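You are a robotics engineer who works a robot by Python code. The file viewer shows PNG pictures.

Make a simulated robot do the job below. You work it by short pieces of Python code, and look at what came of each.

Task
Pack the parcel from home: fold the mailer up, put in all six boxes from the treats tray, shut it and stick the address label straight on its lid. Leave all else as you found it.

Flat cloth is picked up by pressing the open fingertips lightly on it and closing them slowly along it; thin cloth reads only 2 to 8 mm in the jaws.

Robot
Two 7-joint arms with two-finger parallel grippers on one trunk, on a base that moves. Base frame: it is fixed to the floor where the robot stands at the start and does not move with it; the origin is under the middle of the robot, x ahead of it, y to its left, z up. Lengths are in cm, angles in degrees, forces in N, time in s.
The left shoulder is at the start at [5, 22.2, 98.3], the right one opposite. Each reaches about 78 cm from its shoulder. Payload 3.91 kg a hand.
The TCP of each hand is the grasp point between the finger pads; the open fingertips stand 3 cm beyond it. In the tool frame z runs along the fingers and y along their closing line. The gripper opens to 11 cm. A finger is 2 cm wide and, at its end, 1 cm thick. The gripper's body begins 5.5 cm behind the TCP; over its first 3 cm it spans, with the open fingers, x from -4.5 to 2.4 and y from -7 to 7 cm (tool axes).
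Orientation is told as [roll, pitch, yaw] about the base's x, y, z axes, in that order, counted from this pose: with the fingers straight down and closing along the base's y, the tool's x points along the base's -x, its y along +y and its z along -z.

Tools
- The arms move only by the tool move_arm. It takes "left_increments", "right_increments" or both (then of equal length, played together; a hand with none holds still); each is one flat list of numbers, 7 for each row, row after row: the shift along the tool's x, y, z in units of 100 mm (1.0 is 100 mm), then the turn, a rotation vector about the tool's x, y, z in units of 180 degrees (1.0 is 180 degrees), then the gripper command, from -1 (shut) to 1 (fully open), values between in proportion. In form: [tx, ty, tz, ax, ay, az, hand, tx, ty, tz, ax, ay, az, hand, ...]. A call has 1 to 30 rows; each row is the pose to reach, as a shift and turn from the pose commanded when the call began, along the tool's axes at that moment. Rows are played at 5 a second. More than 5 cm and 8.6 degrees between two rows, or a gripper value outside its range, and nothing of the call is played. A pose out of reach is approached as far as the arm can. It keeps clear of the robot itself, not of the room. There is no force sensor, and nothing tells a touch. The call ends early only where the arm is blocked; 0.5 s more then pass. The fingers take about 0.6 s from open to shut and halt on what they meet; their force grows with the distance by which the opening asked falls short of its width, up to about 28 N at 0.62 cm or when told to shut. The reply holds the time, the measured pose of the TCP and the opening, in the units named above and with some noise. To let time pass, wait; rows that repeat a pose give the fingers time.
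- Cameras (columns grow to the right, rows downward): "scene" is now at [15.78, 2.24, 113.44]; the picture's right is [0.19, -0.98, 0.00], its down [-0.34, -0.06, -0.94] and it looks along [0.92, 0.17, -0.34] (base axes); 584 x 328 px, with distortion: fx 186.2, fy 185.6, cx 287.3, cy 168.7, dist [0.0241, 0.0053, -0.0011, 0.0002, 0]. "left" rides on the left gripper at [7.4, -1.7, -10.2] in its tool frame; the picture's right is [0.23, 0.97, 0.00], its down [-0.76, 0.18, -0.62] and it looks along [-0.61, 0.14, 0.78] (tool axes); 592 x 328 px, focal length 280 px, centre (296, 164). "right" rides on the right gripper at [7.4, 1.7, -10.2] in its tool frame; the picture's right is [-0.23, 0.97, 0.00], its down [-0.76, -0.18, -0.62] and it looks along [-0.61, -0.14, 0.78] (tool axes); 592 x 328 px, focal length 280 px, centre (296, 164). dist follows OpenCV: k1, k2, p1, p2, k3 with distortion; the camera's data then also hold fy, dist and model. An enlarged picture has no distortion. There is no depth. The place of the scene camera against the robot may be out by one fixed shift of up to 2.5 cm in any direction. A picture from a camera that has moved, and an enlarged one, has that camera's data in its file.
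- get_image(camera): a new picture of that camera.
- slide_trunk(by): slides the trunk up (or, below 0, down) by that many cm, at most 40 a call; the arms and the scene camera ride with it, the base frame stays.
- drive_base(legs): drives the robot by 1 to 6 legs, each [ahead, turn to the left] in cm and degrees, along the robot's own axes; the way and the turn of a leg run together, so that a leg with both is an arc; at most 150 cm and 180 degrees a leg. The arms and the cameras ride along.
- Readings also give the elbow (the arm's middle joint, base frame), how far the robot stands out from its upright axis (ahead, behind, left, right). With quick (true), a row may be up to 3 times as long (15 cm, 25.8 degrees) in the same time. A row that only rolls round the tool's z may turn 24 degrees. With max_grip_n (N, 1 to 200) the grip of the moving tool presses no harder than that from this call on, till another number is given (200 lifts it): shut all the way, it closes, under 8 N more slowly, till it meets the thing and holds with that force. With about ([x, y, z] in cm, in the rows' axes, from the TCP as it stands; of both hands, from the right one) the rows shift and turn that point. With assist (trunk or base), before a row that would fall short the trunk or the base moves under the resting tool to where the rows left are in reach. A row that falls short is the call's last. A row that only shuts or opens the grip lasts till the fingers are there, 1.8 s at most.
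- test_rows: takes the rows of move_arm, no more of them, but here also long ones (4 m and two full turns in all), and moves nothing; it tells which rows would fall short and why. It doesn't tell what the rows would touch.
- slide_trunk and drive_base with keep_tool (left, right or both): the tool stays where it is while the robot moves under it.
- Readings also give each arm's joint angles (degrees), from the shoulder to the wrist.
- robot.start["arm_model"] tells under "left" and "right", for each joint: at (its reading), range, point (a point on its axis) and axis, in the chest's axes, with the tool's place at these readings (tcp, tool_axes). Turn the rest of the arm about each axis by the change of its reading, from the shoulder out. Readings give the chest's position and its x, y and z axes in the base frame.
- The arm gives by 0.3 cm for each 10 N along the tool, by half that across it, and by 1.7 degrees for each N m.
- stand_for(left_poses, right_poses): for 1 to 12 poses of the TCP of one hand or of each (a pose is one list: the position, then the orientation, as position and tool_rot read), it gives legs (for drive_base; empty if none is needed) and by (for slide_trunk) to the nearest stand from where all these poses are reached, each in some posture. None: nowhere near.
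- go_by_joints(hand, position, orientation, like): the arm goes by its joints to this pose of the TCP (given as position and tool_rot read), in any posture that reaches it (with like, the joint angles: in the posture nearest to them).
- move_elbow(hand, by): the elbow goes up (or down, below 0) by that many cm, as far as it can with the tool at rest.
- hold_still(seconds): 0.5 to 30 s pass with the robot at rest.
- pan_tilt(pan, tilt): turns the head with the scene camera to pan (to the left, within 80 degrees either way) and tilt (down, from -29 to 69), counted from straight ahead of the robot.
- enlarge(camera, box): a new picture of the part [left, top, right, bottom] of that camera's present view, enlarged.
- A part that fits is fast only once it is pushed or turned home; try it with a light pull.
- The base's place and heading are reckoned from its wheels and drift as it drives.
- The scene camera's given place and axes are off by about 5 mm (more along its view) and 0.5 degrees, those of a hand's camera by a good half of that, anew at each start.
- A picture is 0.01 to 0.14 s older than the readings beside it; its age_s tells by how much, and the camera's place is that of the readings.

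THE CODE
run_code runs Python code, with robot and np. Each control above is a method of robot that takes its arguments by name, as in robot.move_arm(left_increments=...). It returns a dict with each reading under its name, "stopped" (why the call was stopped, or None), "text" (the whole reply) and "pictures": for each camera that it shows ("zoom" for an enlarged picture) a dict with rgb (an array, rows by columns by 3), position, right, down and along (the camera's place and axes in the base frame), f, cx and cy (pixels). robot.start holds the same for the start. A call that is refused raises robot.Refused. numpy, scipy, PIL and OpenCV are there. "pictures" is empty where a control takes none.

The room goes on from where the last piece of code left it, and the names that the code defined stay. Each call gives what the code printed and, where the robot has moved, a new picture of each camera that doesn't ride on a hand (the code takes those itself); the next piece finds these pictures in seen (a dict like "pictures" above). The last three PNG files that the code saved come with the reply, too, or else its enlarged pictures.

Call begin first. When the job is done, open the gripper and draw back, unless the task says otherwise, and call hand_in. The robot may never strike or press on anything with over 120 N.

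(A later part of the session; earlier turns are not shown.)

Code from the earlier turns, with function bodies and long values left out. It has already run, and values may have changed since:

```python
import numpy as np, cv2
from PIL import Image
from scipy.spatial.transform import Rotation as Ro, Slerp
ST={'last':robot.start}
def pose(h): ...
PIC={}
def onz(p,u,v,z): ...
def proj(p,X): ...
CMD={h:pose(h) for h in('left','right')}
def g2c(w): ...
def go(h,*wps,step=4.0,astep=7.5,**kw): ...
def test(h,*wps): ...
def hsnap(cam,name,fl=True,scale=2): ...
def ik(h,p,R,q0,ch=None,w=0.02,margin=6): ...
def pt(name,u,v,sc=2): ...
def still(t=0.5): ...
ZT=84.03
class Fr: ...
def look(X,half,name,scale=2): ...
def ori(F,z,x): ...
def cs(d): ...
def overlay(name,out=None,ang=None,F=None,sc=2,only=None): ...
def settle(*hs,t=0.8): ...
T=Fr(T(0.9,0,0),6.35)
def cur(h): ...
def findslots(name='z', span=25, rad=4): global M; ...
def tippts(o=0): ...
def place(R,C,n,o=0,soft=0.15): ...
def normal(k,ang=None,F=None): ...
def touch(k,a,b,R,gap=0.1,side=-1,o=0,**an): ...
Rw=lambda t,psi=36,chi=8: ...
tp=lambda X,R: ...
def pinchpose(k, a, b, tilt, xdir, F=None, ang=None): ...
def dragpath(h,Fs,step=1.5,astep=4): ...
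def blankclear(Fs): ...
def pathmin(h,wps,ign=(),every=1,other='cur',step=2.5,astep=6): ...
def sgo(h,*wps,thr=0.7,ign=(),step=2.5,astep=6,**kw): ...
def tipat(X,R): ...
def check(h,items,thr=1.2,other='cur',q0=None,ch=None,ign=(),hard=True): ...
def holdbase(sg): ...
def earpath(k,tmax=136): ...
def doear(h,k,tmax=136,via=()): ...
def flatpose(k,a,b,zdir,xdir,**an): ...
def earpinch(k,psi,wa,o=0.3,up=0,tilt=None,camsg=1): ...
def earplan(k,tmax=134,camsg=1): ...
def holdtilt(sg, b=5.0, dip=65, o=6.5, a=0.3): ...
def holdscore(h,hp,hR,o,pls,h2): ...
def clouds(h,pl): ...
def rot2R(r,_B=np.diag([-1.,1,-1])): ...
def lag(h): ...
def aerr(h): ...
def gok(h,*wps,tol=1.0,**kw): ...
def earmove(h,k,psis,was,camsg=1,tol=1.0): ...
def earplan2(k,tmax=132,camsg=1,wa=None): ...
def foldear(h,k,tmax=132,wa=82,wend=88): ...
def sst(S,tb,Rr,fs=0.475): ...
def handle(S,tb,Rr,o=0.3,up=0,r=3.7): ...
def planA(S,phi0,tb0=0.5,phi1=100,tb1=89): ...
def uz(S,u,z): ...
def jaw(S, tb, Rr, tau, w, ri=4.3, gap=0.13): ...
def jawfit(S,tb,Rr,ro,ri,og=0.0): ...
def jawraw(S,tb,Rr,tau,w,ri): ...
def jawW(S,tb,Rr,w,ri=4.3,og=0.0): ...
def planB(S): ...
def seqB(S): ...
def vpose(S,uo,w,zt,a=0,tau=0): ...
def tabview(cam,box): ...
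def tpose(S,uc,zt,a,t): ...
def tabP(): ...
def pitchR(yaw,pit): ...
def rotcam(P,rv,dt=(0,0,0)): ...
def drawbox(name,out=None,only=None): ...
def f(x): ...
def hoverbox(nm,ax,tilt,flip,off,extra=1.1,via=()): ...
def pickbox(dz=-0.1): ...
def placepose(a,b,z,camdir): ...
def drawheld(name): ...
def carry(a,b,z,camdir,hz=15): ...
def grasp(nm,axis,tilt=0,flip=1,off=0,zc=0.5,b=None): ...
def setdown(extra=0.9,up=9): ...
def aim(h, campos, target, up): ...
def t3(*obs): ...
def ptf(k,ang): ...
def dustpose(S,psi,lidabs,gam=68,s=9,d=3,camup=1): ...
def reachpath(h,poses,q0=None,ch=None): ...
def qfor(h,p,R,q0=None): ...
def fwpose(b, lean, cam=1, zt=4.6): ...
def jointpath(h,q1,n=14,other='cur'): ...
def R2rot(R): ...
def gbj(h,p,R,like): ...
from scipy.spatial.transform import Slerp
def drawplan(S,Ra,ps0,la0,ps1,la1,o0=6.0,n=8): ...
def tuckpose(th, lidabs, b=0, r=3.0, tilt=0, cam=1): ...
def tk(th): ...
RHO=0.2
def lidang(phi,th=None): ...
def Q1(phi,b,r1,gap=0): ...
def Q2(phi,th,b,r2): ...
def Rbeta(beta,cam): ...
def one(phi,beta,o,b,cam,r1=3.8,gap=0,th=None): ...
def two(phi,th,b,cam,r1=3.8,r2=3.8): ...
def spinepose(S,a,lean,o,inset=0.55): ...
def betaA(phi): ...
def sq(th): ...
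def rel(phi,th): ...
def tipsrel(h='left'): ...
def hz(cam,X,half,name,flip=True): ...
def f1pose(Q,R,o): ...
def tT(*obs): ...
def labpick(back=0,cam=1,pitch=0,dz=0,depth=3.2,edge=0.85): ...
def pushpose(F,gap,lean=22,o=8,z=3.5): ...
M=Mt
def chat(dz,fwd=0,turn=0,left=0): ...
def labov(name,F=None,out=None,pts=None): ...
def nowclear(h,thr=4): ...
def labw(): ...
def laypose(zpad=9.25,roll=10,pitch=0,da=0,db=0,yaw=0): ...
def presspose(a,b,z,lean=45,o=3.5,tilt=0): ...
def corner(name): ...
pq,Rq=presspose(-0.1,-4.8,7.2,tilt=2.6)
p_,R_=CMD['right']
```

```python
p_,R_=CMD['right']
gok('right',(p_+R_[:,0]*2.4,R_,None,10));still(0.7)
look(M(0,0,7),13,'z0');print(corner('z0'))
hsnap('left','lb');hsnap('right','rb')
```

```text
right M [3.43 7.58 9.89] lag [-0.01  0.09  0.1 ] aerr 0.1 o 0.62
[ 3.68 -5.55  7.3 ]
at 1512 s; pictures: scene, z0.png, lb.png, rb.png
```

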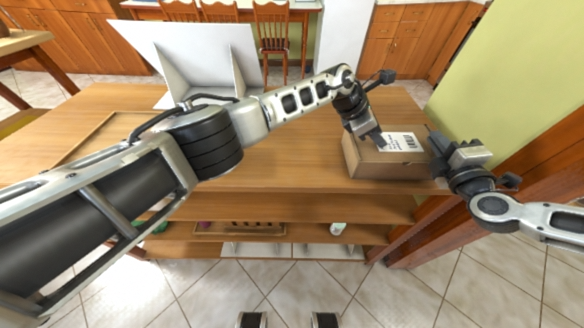

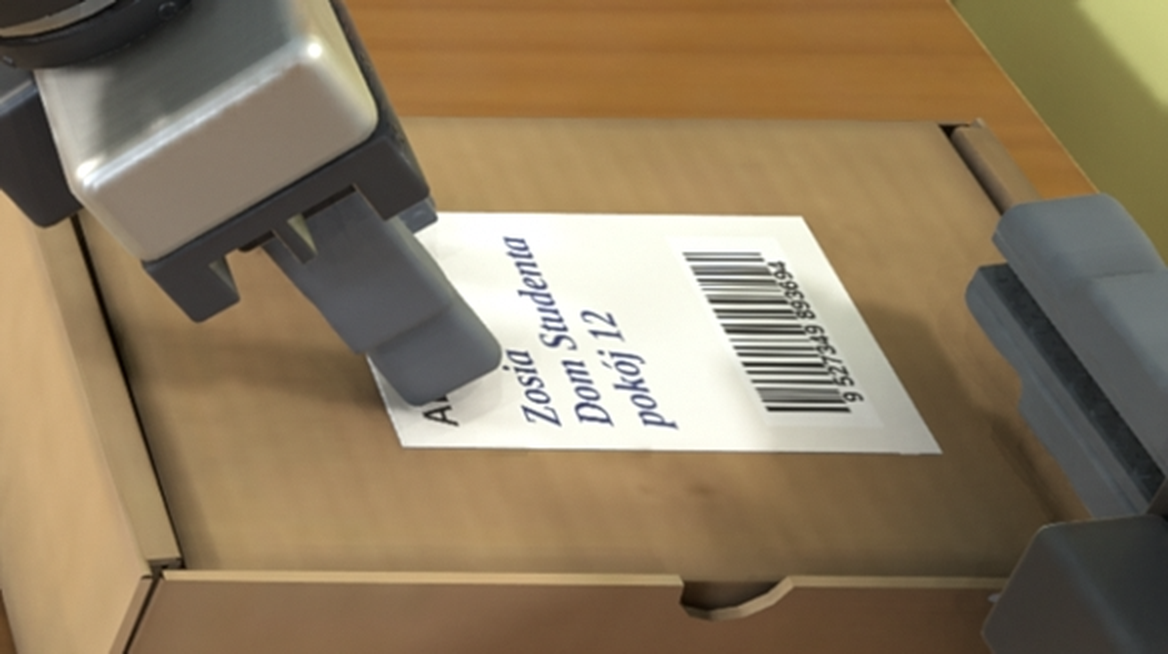

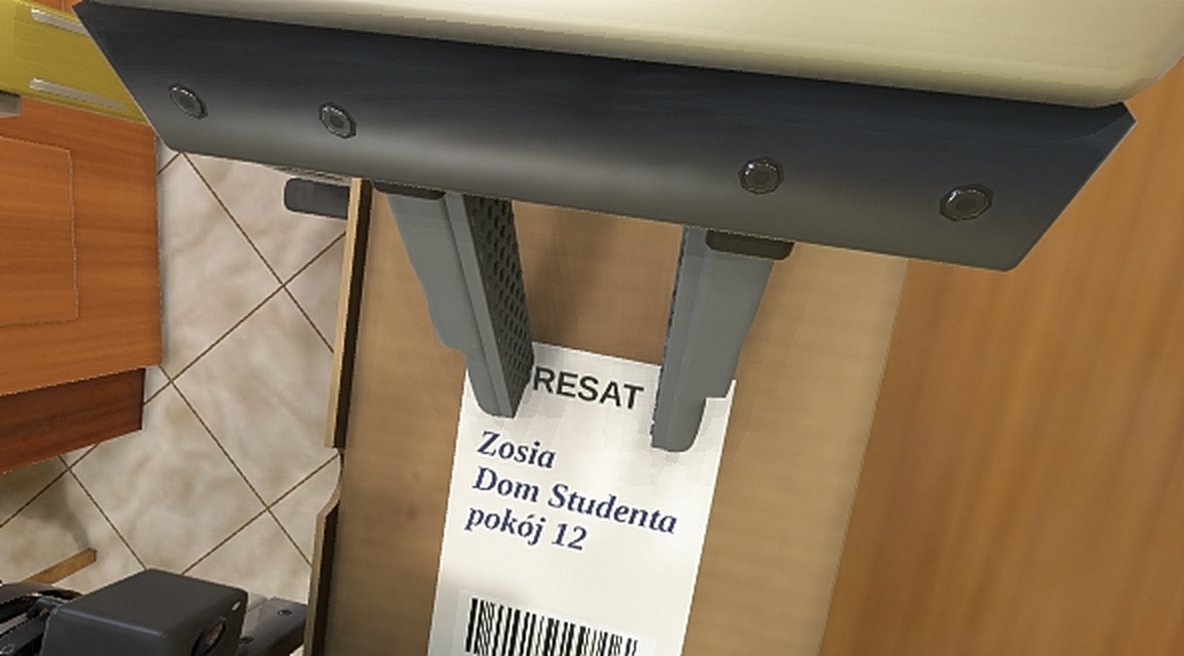

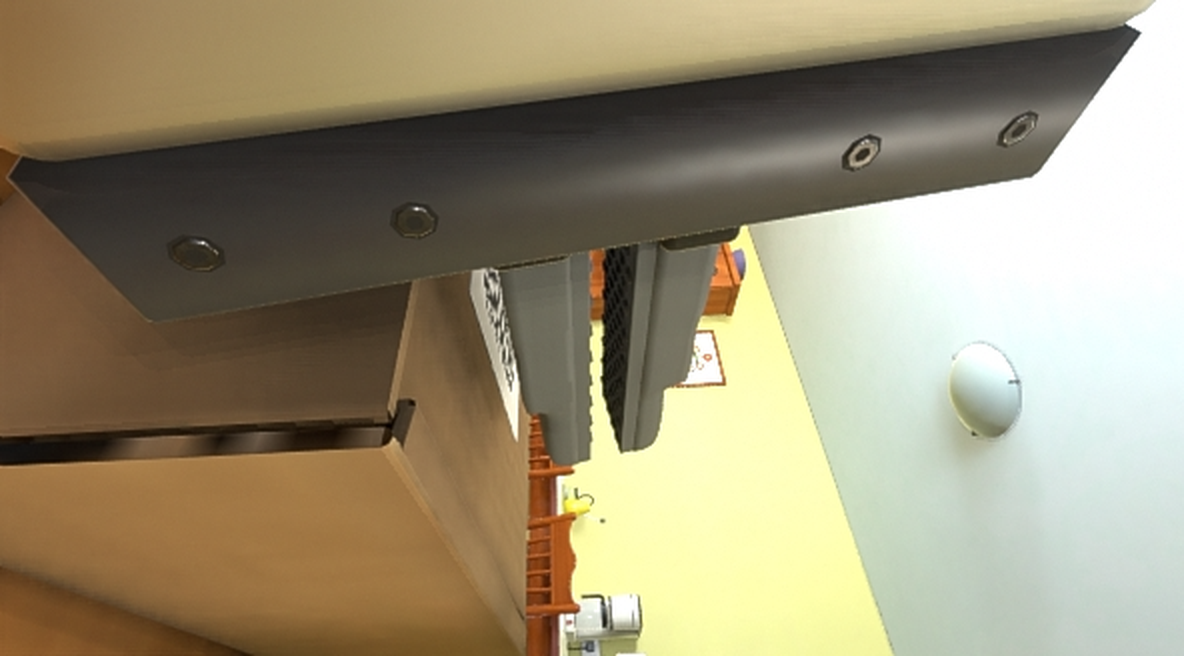

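```python
for z in (7.05,6.9,6.75,6.6):
    pq,Rq=presspose(-0.1,-4.8,z,tilt=2.6)
    go('left',(pq,Rq,None,2),quiet=True);still(0.5)
    p_,R_=pose('left');zz=M.inv(p_+R_@np.array([-0.8,0,2.8]))-[0,0,RHO];lg=M.R.T@lag('left')
    print(z,'tip',zz.round(2),'lag',lg.round(2))
    if lg[2]>0.3: break
still(1.0)
gok('left',(presspose(-0.1,-4.8,8.2,tilt=2.6)[0],Rq,None,4),(presspose(-0.1,-8,13,tilt=2.6)[0],Rq),(presspose(2,-22,20,tilt=2.6)[0],Rq),step=2.5)
p_,R_=CMD['right']
gok('right',(p_+[0,0,7],R_),step=2)
look(M(0,0,7),14,'z0')
# right hand: fingers down, closing along a, camera to the right
def rpress(a,b,z,o,lean=0,tilt=2.6):
    c,s=cs(lean);R=Ro.from_rotvec(M.R@np.array([0,1.,0])*np.radians(tilt)).as_matrix()@ori(M,[0,-s,-c],[0,c,-s])
    return M(a,b,z)-R[:,2]*3,R
pd,Rd=rpress(-0.1,0,14,3)
sl=Slerp([0,1],Ro.from_matrix([CMD['right'][1],Rd]))
w=[(M(2,5,19),sl(0.5).as_matrix()),(pd,Rd,g2c(3))]
print(pathmin('right',w));print(test('right',*w,rpress(-0.1,-4,7,3),rpress(-0.1,4.5,7,3)))
```

```text
7.05 tip [-0.22 -4.88  7.23] lag [-0.13 -0.08  0.18]
6.9 tip [-0.18 -4.88  7.22] lag [-0.1  -0.08  0.32]
   left M [  2.03 -23.42  22.7 ] lag [-0.09 -0.01 -0.04] aerr 0.2 o 3.51
   right M [ 3.31  7.73 17.08] lag [-0.12  0.25  0.29] aerr 0.0 o 0.62
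({}, np.float64(13.3), array([ 122.7 ,   38.98, -135.58,   79.86,  118.63,  -71.2 ,  -63.17]), 16)
right hand would fall short: row 1, 2, 3, 4 (row 1: joint 7 at its end (1 is at the shoulder); short by 2.8 cm and 34.0 degrees; another posture of the arm reaches the last pose; with assist the robot looks for a place from which the rows are in reach)
at 1520 s; pictures: scene, z0.png
```

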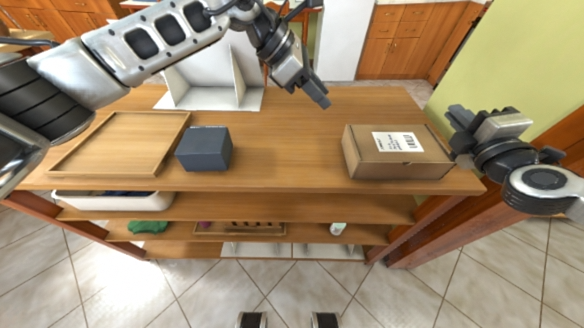

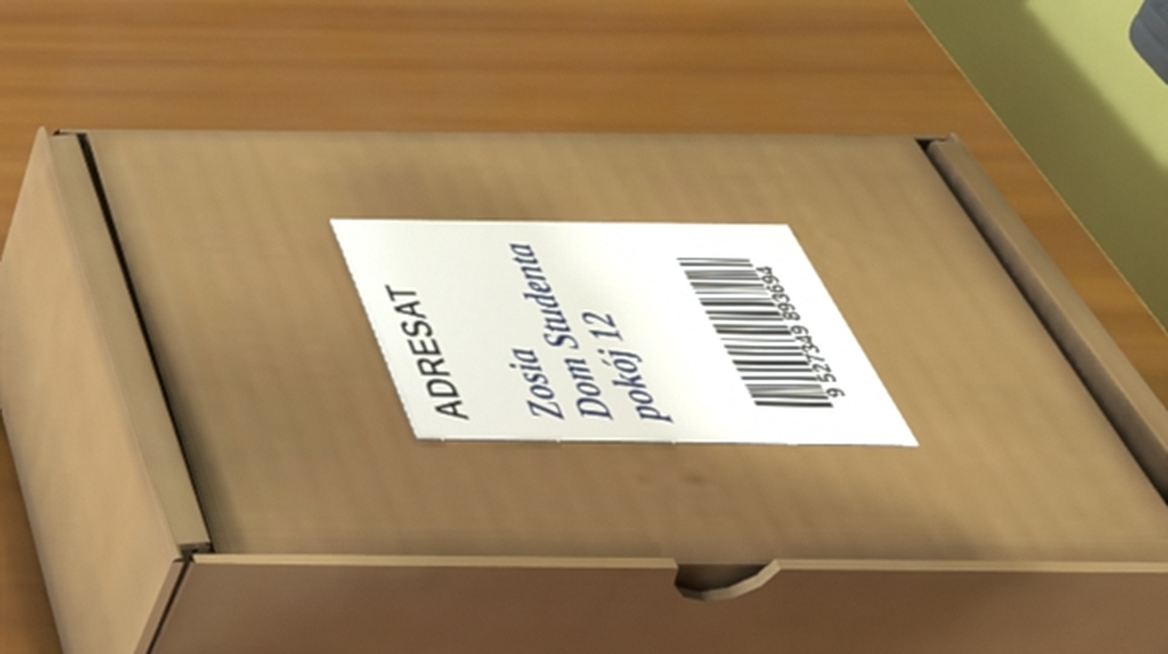

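```python
def rpress(a,b,z,xdir,tilt=2.6):
    R=Ro.from_rotvec(M.R@np.array([0,1.,0])*np.radians(tilt)).as_matrix()@ori(M,[0,0,-1],xdir)
    return M(a,b,z)-R[:,2]*3,R
print(ST['last']['right_joint angles'])
for nm,xd in (('left',[0,-1,0]),('near',[1,0,0]),('far',[-1,0,0])):
    pd,Rd=rpress(-0.1,0,16,xd)
    for rollsign in (1,-1):
        p_,R_=CMD['right']
        R1=R_@Ro.from_euler('z',rollsign*90,degrees=True).as_matrix()
        sl=Slerp([0,1],Ro.from_matrix([R1,Rd]))
        w=[(M(2,4,24),R1),(M(1,2,22),sl(0.5).as_matrix()),(pd,Rd,g2c(3))]
        t_=test('right',*w,rpress(-0.1,-4,7,xd),rpress(-0.1,4.5,7,xd))
        print(nm,rollsign,t_[:60],pathmin('right',w) if 'every' in t_ else '')
```

```text
[57.5, 85.4, -86.8, 121.0, 136.8, 44.9, -156.6]
left 1 right hand would fall short: row 2, 3 (row 2: joint 5 at its 
left -1 right hand would fall short: row 1, 2, 3 (row 1: joint 3, 7  
near 1 right hand would fall short: row 2, 3, 4, 5 (row 2: joint 5  
near -1 right hand would fall short: row 1, 2, 4 (row 1: joint 3, 7  
far 1 every row is in reach ({}, np.float64(0.0), array([ 122.4 ,   40.38, -130.74,   79.08,  116.5 ,  -75.82, -152.57]), 45)
far -1 right hand would fall short: row 1, 2, 3, 4, 5 (row 1: joint
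at 1520 s; pictures: scene
```

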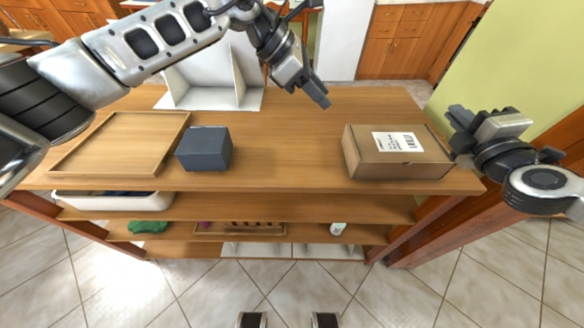

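```python
gok('right',(M(2,3,23),CMD['right'][1]),step=2.5)
q0=np.array(ST['last']['right_joint angles']);print(q0)
cands=[]
for nm,xd in (('left',[0,-1,0]),('near',[1,0,0]),('far',[-1,0,0]),('right',[0,1,0])):
    pd,Rd=rpress(0,0,17,xd)
    for seed in ([110,45,-110,90,100,-80,0],[110,45,-110,90,-80,80,0]):
      for j7 in (-120,0,120):
        s=np.array(seed,float);s[6]=j7
        q,e=ik('right',pd,Rd,s,None,margin=15)
        if e<0.2: cands.append((np.abs(q-q0).sum(),nm,xd,q))
cands.sort(key=lambda x:x[0])
for c_ in cands[:6]: print(round(c_[0]),c_[1],c_[3].round(),jointpath('right',c_[3]))
```

```text
right M [ 2.12  3.23 23.06] lag [0.12 0.23 0.06] aerr 0.0 o 0.62
[  69.9   81.3  -88.7  127.3  155.2   49.1 -173.5]
353 far [ 107.   47. -104.   80.  100.  -89. -148.] {'fing-lid': (6.6, np.float64(0.77)), 'fing-dN': (7.0, np.float64(0.77)), 'fing-soN': (7.2, np.float64(0.69)), 'fing-spN': (6.9, np.float64(0.77)), 'fing-siN': (6.9, np.float64(0.77)), 'fing-o_fing': (5.9, np.float64(0.54))}
356 far [ 110.   46. -109.   80.  103.  -86. -148.] {'fing-lid': (6.4, np.float64(0.77)), 'fing-ebN': (7.8, np.float64(0.69)), 'fing-dN': (6.7, np.float64(0.77)), 'fing-soN': (6.9, np.float64(0.69)), 'fing-spN': (6.6, np.float64(0.77)), 'fing-siN': (6.6, np.float64(0.77)), 'fing-o_fing': (5.9, np.float64(0.46))}
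435 near [ 107.   47. -104.   80.  -80.   89. -148.] {'fing-o_fing': (7.8, np.float64(0.77))}
438 near [ 110.   46. -109.   80.  -77.   86. -148.] {'fing-o_fing': (7.4, np.float64(0.77))}
442 right [ 106.   47. -103.   80.  100.  -89.  -58.] {'fing-lid': (6.6, np.float64(0.77)), 'fing-dN': (7.0, np.float64(0.77)), 'fing-soN': (7.2, np.float64(0.69)), 'fing-spN': (7.0, np.float64(0.77)), 'fing-siN': (7.0, np.float64(0.77)), 'fing-o_fing': (6.1, np.float64(0.54))}
445 right [ 109.   46. -107.   80.  102.  -87.  -58.] {'fing-lid': (6.4, np.float64(0.77)), 'fing-ebN': (7.8, np.float64(0.69)), 'fing-dN': (6.8, np.float64(0.77)), 'fing-soN': (7.0, np.float64(0.69)), 'fing-spN': (6.7, np.float64(0.77)), 'fing-siN': (6.7, np.float64(0.77)), 'fing-o_fing': (6.1, np.float64(0.54))}
at 1522 s; pictures: scene
```

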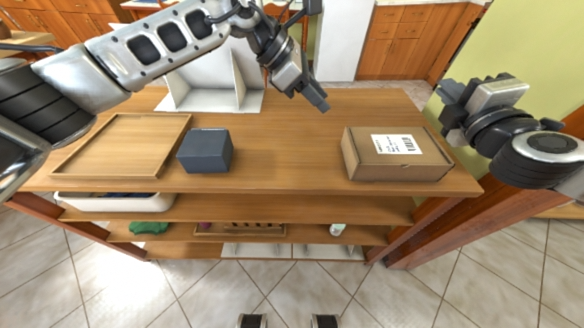

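```python
Rv=ori(T,[0.2,0,-1],[0,-1,0])
sgo('left',(T(2,26,28),CMD['left'][1]),(T(-2,42,30),Rv,1))
pd,Rd=rpress(0,0,19,[0,1,0])
q,e=ik('right',pd,Rd,np.array([106,47,-103,80,100,-89,-58.]),None,margin=15)
jp=jointpath('right',q);print(q.round(),jp)
assert all(v[0]>4 for v in jp.values())
gbj('right',pd,Rd,q)
sgo('right',(rpress(-0.1,0,11,[0,1,0])[0],Rd,g2c(3.5)))
settle('right');nowclear('right')
hsnap('right','rb');overlay('rb')
```

```text
path left 17 {} ik 0.0 [ 99  64 -68 111 -83 109 -43]
l [55.24, 17.7, 114.03] [-11.1, 0.1, 96.4] o=10.97 t=1525.5 err [[0.08, 0.09, 0.0]]
[ 108.   46. -102.   79.  101.  -91.  -58.] {}
None  [104.9, 46.5, -97.6, 78.4, 98.2, -93.0, -58.1] lag [ 0.06  0.09 -0.07] 0.36175626027726926
  path right 4 {} ik 0.0 [  97   47 -100   81   94  -83  -57]
r [74.09, -38.81, 98.06] [-2.5, 0.3, 96.7] o=3.5 t=1530.7 err [[-0.16, 0.11, 0.03]]
  q [ 96.  48. -99.  81.  93. -84. -56.] elbow [-15.2 -30.4  34.7] mailer 3.7 {} chest 116.71
at 1532 s; pictures: scene, rb.png, rb_o.png
```

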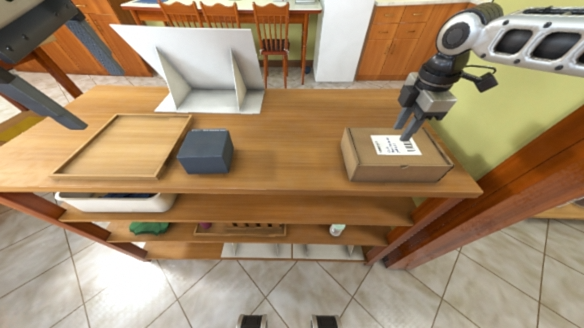

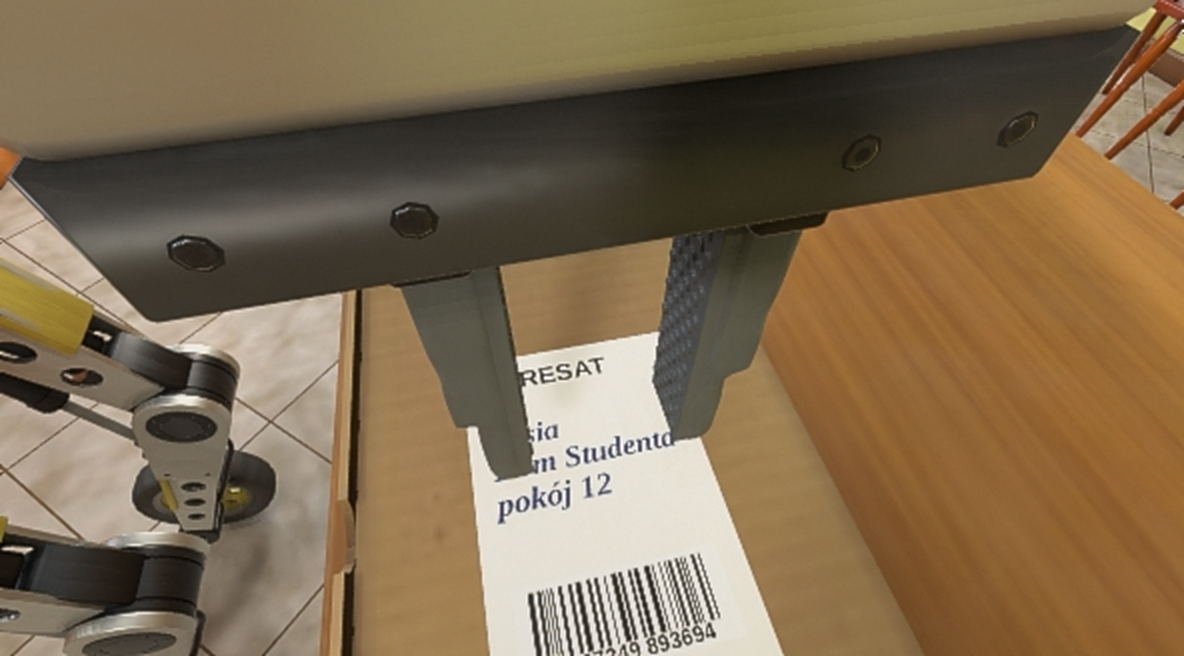

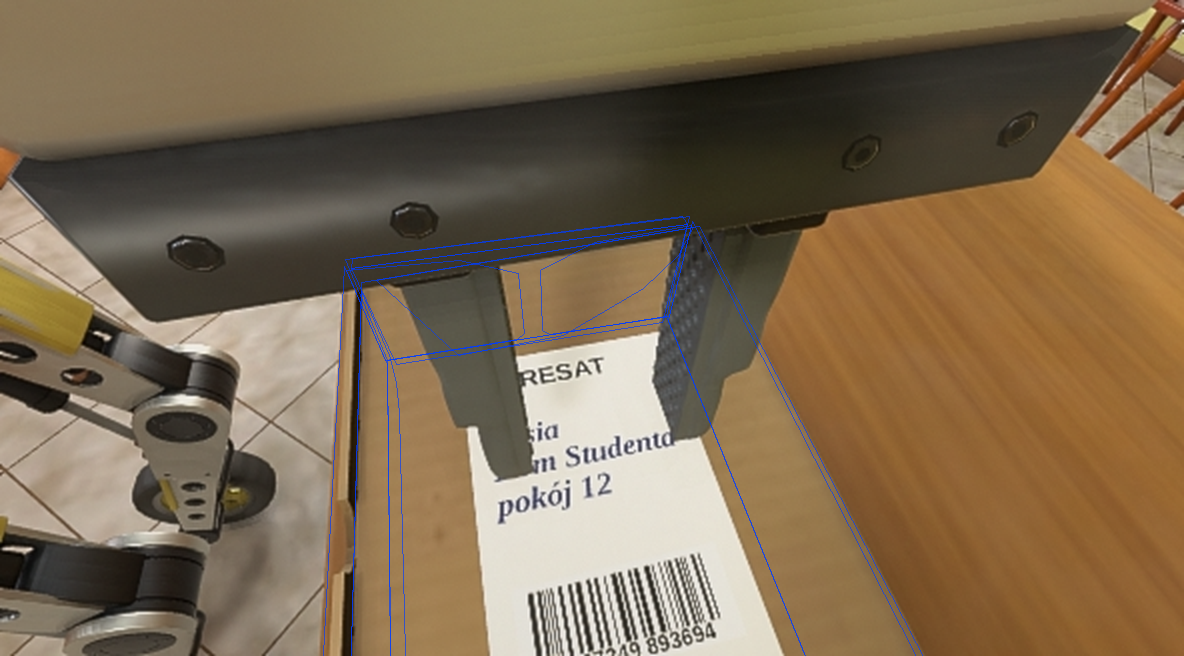

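```python
def presson(a,b,o):
    p,R=rpress(a,b,8.0,[0,1,0]);go('right',(p,R,g2c(o),2),quiet=True);settle('right',t=0.5)
    for z in (7.35,7.05,6.85,6.7,6.55):
        go('right',(rpress(a,b,z,[0,1,0])[0],R,None,2),quiet=True);still(0.5)
        lg=M.R.T@lag('right');p_,R_=pose('right');zz=M.inv(p_+R_[:,2]*3)
        if lg[2]>0.33 and z<7.1: break
    still(0.8);print(a,b,o,'tip',zz.round(2),'lag',lg.round(2))
    go('right',(p+[0,0,0.4],R,None,3),quiet=True)
for a,b,o in ((-0.1,0,0.8),(-0.1,4.2,4.8),(-0.1,4.2,0.8),(-0.1,0,4.8),(-0.1,-4.4,4.8),(-0.1,-2.2,2.5),(-0.1,2.1,2.5)):
    presson(a,b,o)
gok('right',(rpress(0,3,16,[0,1,0])[0],Rd,1),step=2.5)
look(M(0,0,7),15,'z0');hsnap('right','rb')
```

```text
-0.1 0 0.8 tip [-0.33  0.11  7.28] lag [-0.23  0.12  0.43]
-0.1 4.2 4.8 tip [-0.13  3.99  7.18] lag [-0.03 -0.21  0.33]
-0.1 4.2 0.8 tip [-0.12  4.14  7.11] lag [ 0.   -0.07  0.41]
-0.1 0 4.8 tip [-0.09  0.05  7.1 ] lag [0.   0.07 0.4 ]
-0.1 -4.4 4.8 tip [-0.13 -4.49  7.2 ] lag [-0.05 -0.1   0.35]
-0.1 -2.2 2.5 tip [-0.25 -2.26  7.19] lag [-0.15 -0.05  0.34]
-0.1 2.1 2.5 tip [-0.18  1.96  7.14] lag [-0.08 -0.13  0.44]
   right M [ 0.13  3.06 19.28] lag [-0.01  0.06  0.28] aerr 0.3 o 11.0
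at 1582 s; pictures: scene, z0.png, rb.png
```

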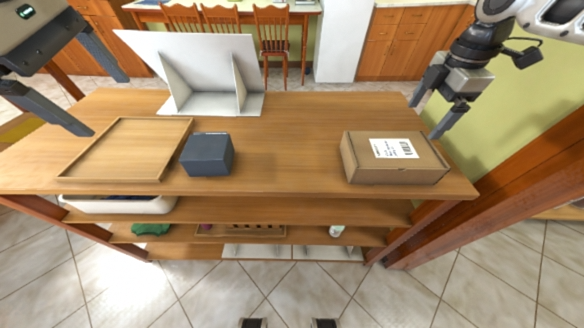

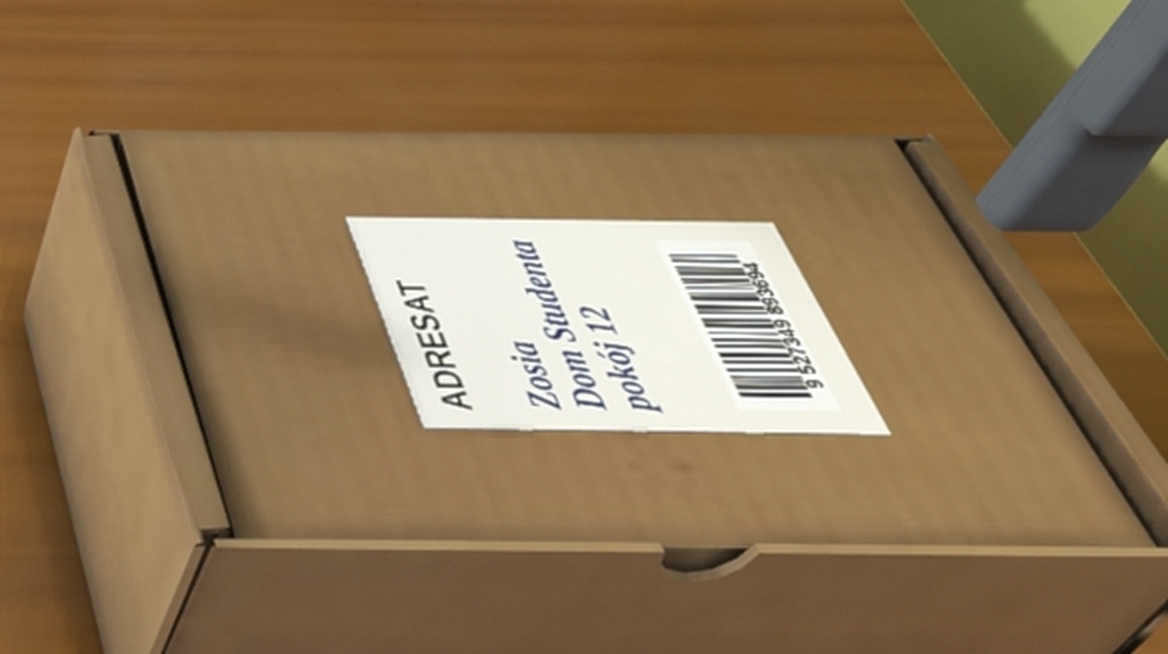

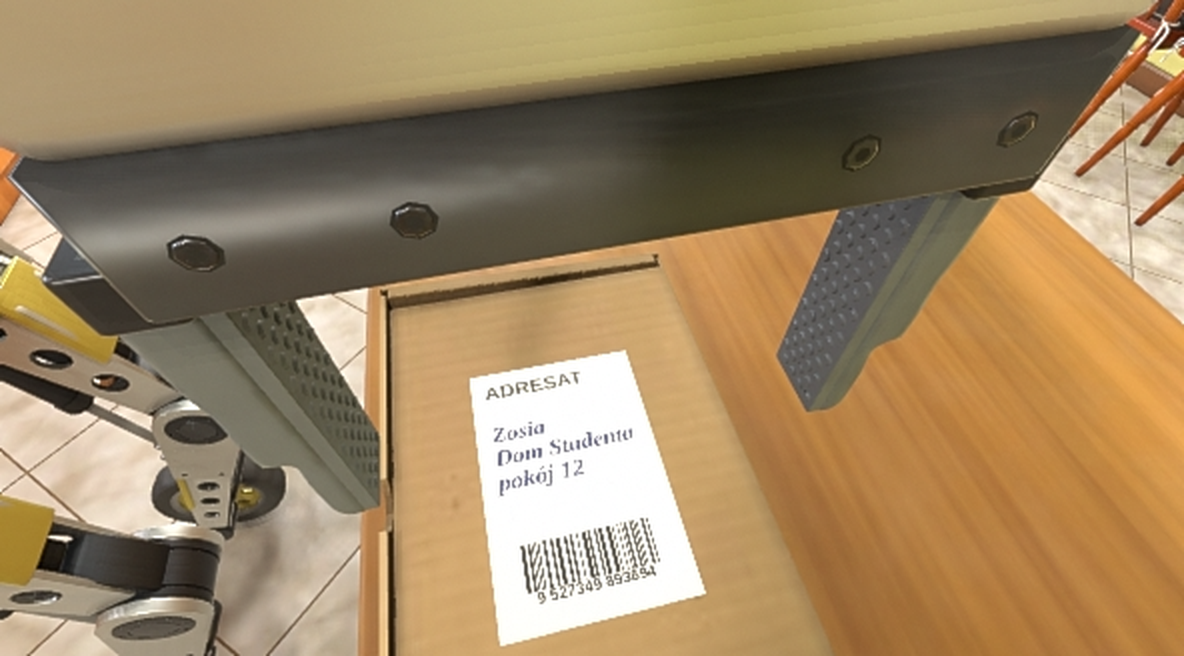

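```python
def lidz(a): return 7.2-0.045*a
def onlid(name,u,v):
    z=7.2
    for i in range(3):
        X=M.inv(onz(*pt(name,u,v),ZT+z));z=lidz(X[0])
    return X
for nm,cs_,ld in (('z0',[(346,217),(773,223),(890,435),(423,428)],[(121,133),(894,139)]),('rb',[(626,351),(705,594),(501,645),(470,379)],[(660,266),(829,650)])):
    C=np.array([onlid(nm,*c) for c in cs_]);E=np.array([M.inv(onz(*pt(nm,*c),ZT+7.5)) for c in ld])
    a1=np.degrees(np.arctan2((C[1]-C[0])[0],(C[1]-C[0])[1]));a2=np.degrees(np.arctan2((C[2]-C[3])[0],(C[2]-C[3])[1]));a3=np.degrees(np.arctan2((E[1]-E[0])[0],(E[1]-E[0])[1]))
    print(nm,C[:,:2].round(2).tolist(),'label edges',round(a1,2),round(a2,2),'lid hinge edge',round(a3,2))
p,R=rpress(-0.1,0,8.0,[0,1,0]);gok('right',(p+[0,0,2],R,g2c(4.0)),(p,R),step=2);settle('right',t=0.6)
look(M(0,0,7),15,'t0')
for z in (7.4,7.2,7.1,7.0,6.9):
    go('right',(rpress(-0.1,0,z,[0,1,0])[0],R,None,2),quiet=True);still(0.5)
    lg=M.R.T@lag('right');p_,R_=pose('right');zz=M.inv(p_+R_[:,2]*3);print(z,zz.round(2),lg.round(2))
    if zz[2]<7.23 and lg[2]>0.1: break
go('right',(rpress(-0.1,-1.0,z,[0,1,0])[0],R,None,6),quiet=True);still(0.5)
p_,R_=pose('right');print(M.inv(p_+R_[:,2]*3).round(2),(M.R.T@lag('right')).round(2))
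go('right',(rpress(-0.1,-1.0,8,[0,1,0])[0],R,None,3),(p,R,None,2),quiet=True);still(0.5)
look(M(0,0,7),15,'t1')
```

```text
z0 [[-3.98, -5.43], [-3.82, 5.85], [3.63, 5.91], [3.49, -5.41]] label edges 0.84 0.73 lid hinge edge 0.4
rb [[-3.92, -5.47], [-3.8, 5.8], [3.69, 5.72], [3.65, -5.6]] label edges 0.6 0.16 lid hinge edge -0.16
   right M [ 0.17  0.07 11.07] lag [0.13 0.07 0.07] aerr 0.3 o 3.98
7.4 [-0.19 -0.18  7.42] [-0.09 -0.18  0.02]
7.2 [-0.23 -0.08  7.25] [-0.13 -0.07  0.05]
7.1 [-0.23 -0.08  7.23] [-0.13 -0.07  0.13]
7.0 [-0.23 -0.08  7.23] [-0.13 -0.07  0.23]
6.9 [-0.23 -0.08  7.23] [-0.14 -0.07  0.33]
[-0.14 -1.01  7.1 ] [-0.05 -0.02  0.2 ]
at 1594 s; pictures: scene, t0.png, t1.png
```

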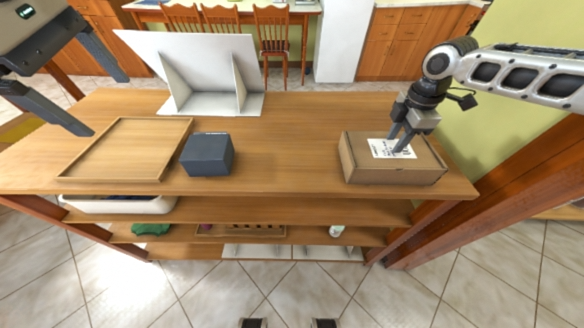

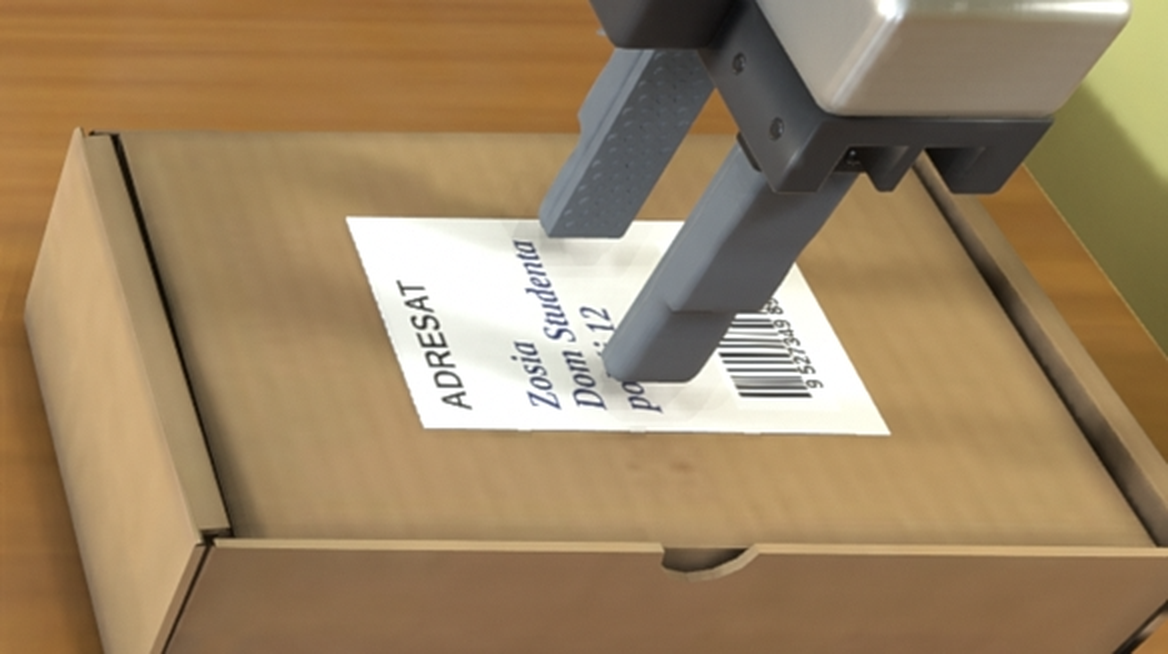

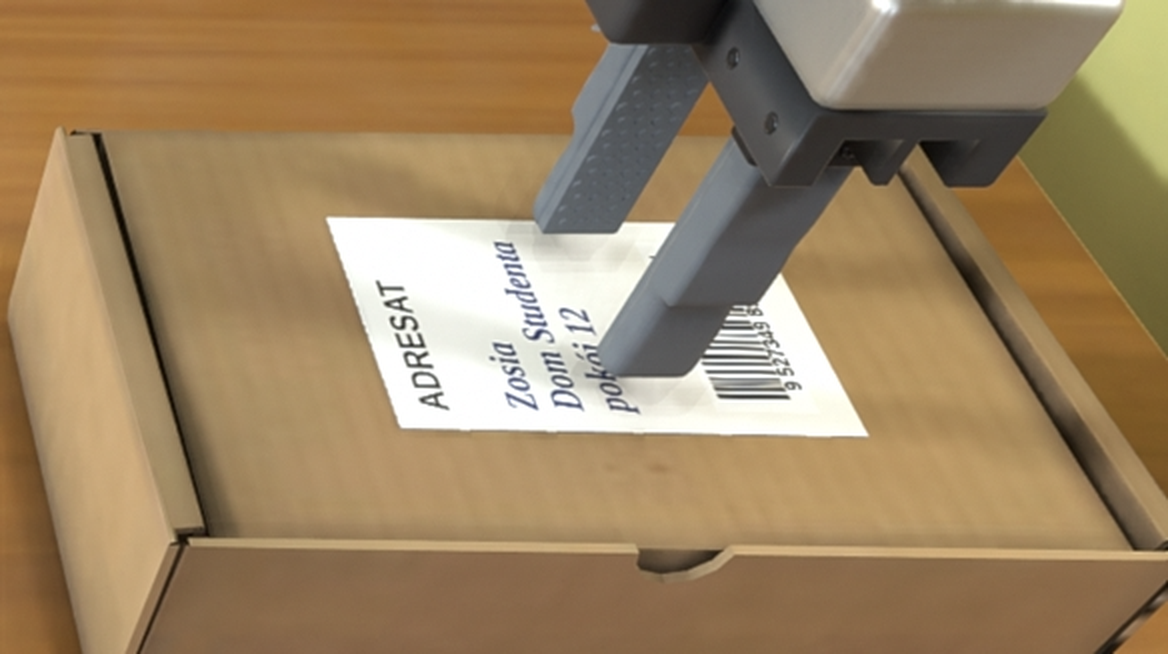

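```python
M=Fr(M(0,-0.55,0),M.ang)
Rd2=rpress(0,0,20,[0,1,0],tilt=-15)[1]
sgo('right',(rpress(0,0,15,[0,1,0])[0],Rd,1),(M(6,3,28),Rd2,1),thr=0.5)
look(M(0,0,5),19,'t0')
still(25)
look(M(0,0,5),19,'t1')
hsnap('right','rb')
a_,b_=PIC['t0']['rgb'].astype(float),PIC['t1']['rgb'].astype(float)
print('mean diff',np.abs(a_-b_).mean())
print(ST['last']['left_opening'],ST['last']['right_opening'],T.inv(pose('left')[0]),T.inv(pose('right')[0]))
Image.fromarray(robot.start['pictures']['scene']['rgb']).resize((1168,656),Image.LANCZOS).save('start.png')
```

```text
path right 8 {} ik 0.0 [ 109   47  -96   75  108 -114  -60]
r [68.84, -41.79, 112.19] [15.2, -0.3, 97.0] o=10.99 t=1595.8 err [[0.22, 0.26, 0.16]]
mean diff 1.4411960817170066
10.97 10.99 [-1.87 41.93 30.06] [  4.99 -18.58  28.13]
at 1621 s; pictures: scene, t1.png, rb.png, start.png
```

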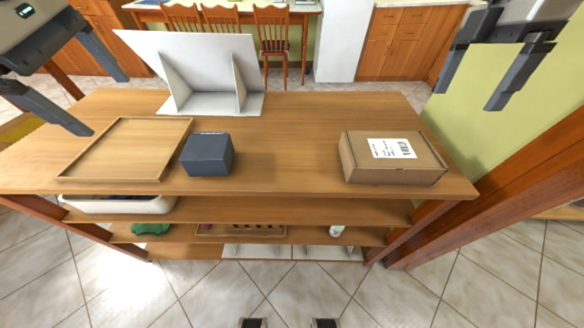

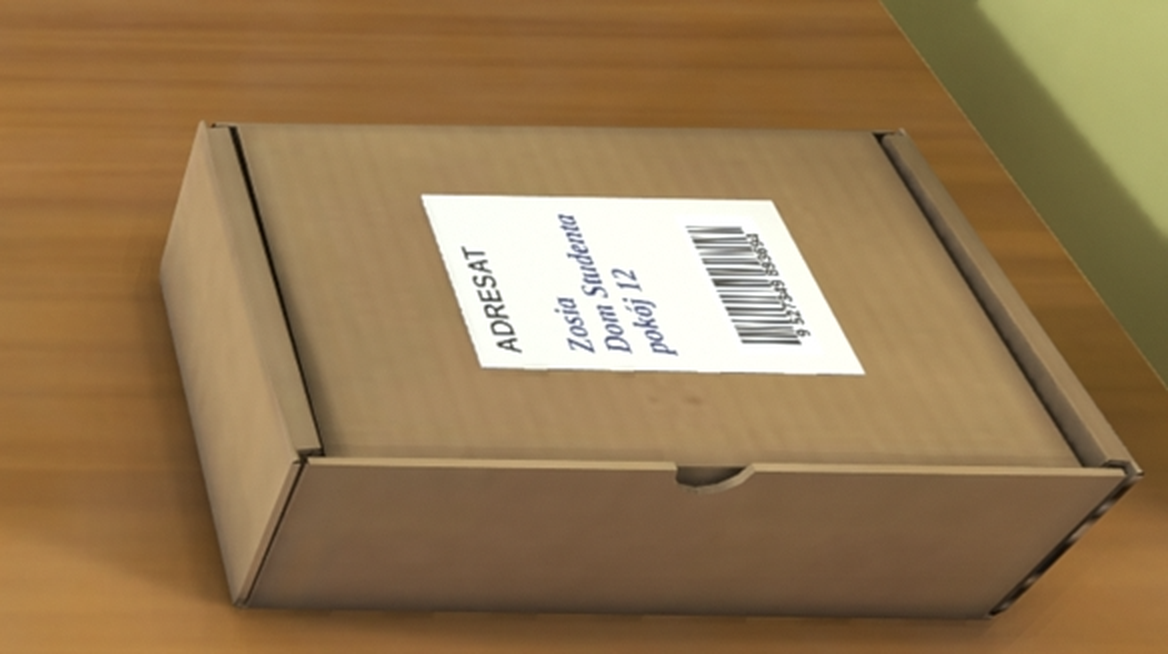

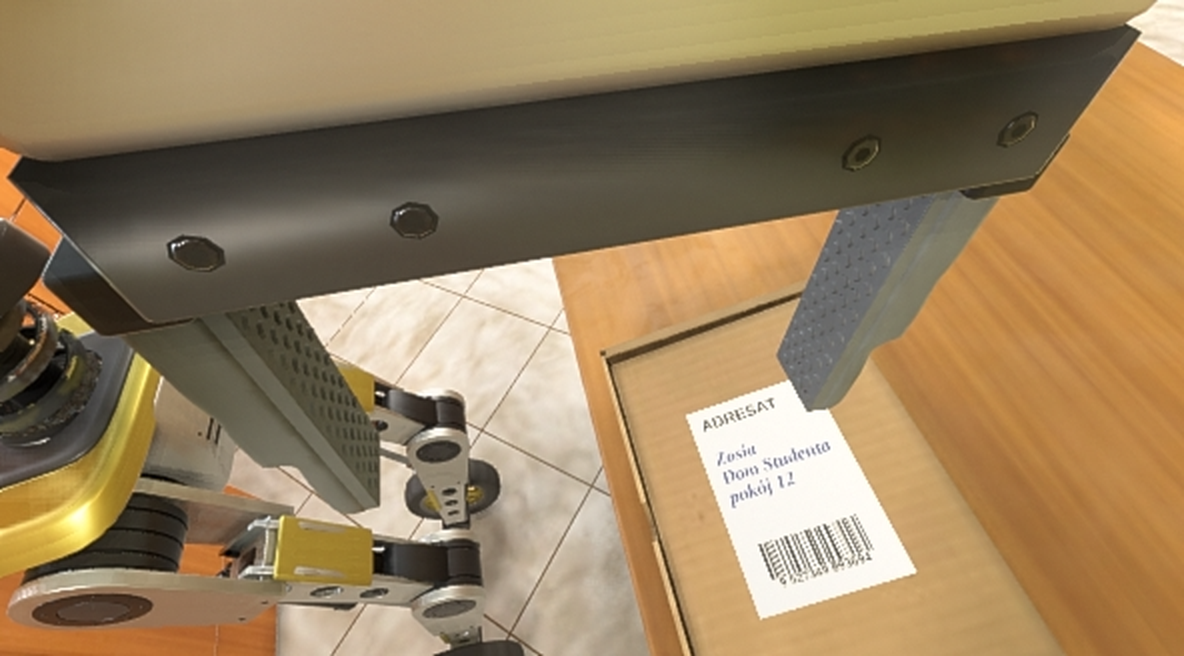

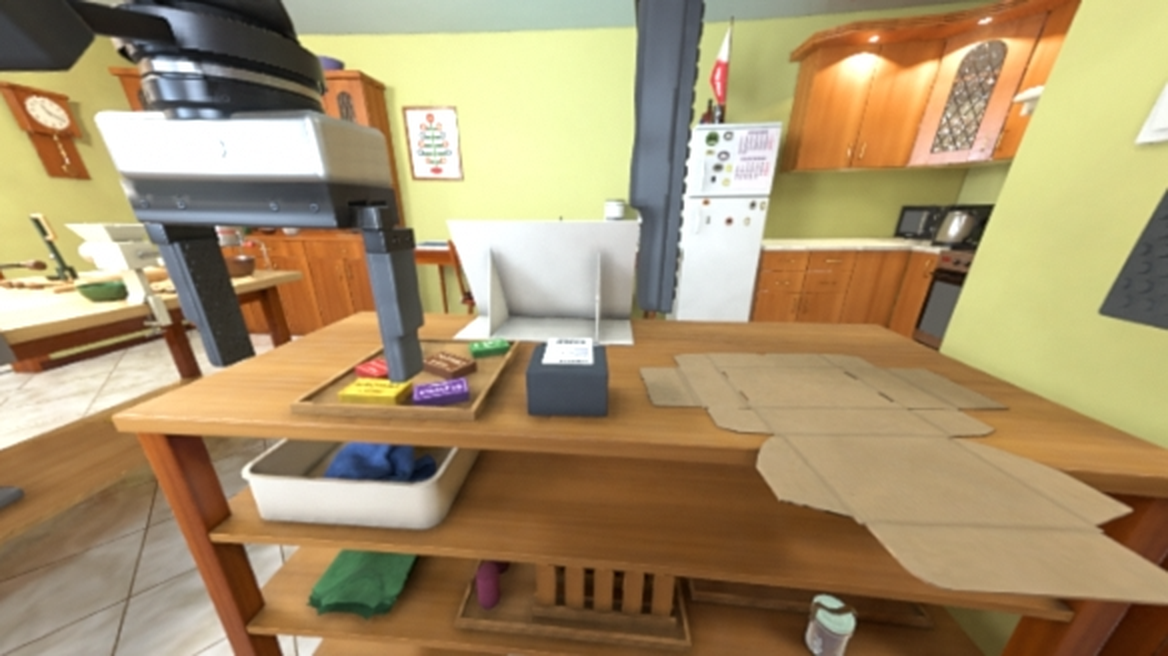

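Request:
hand_in()

```text
Handed in.
```

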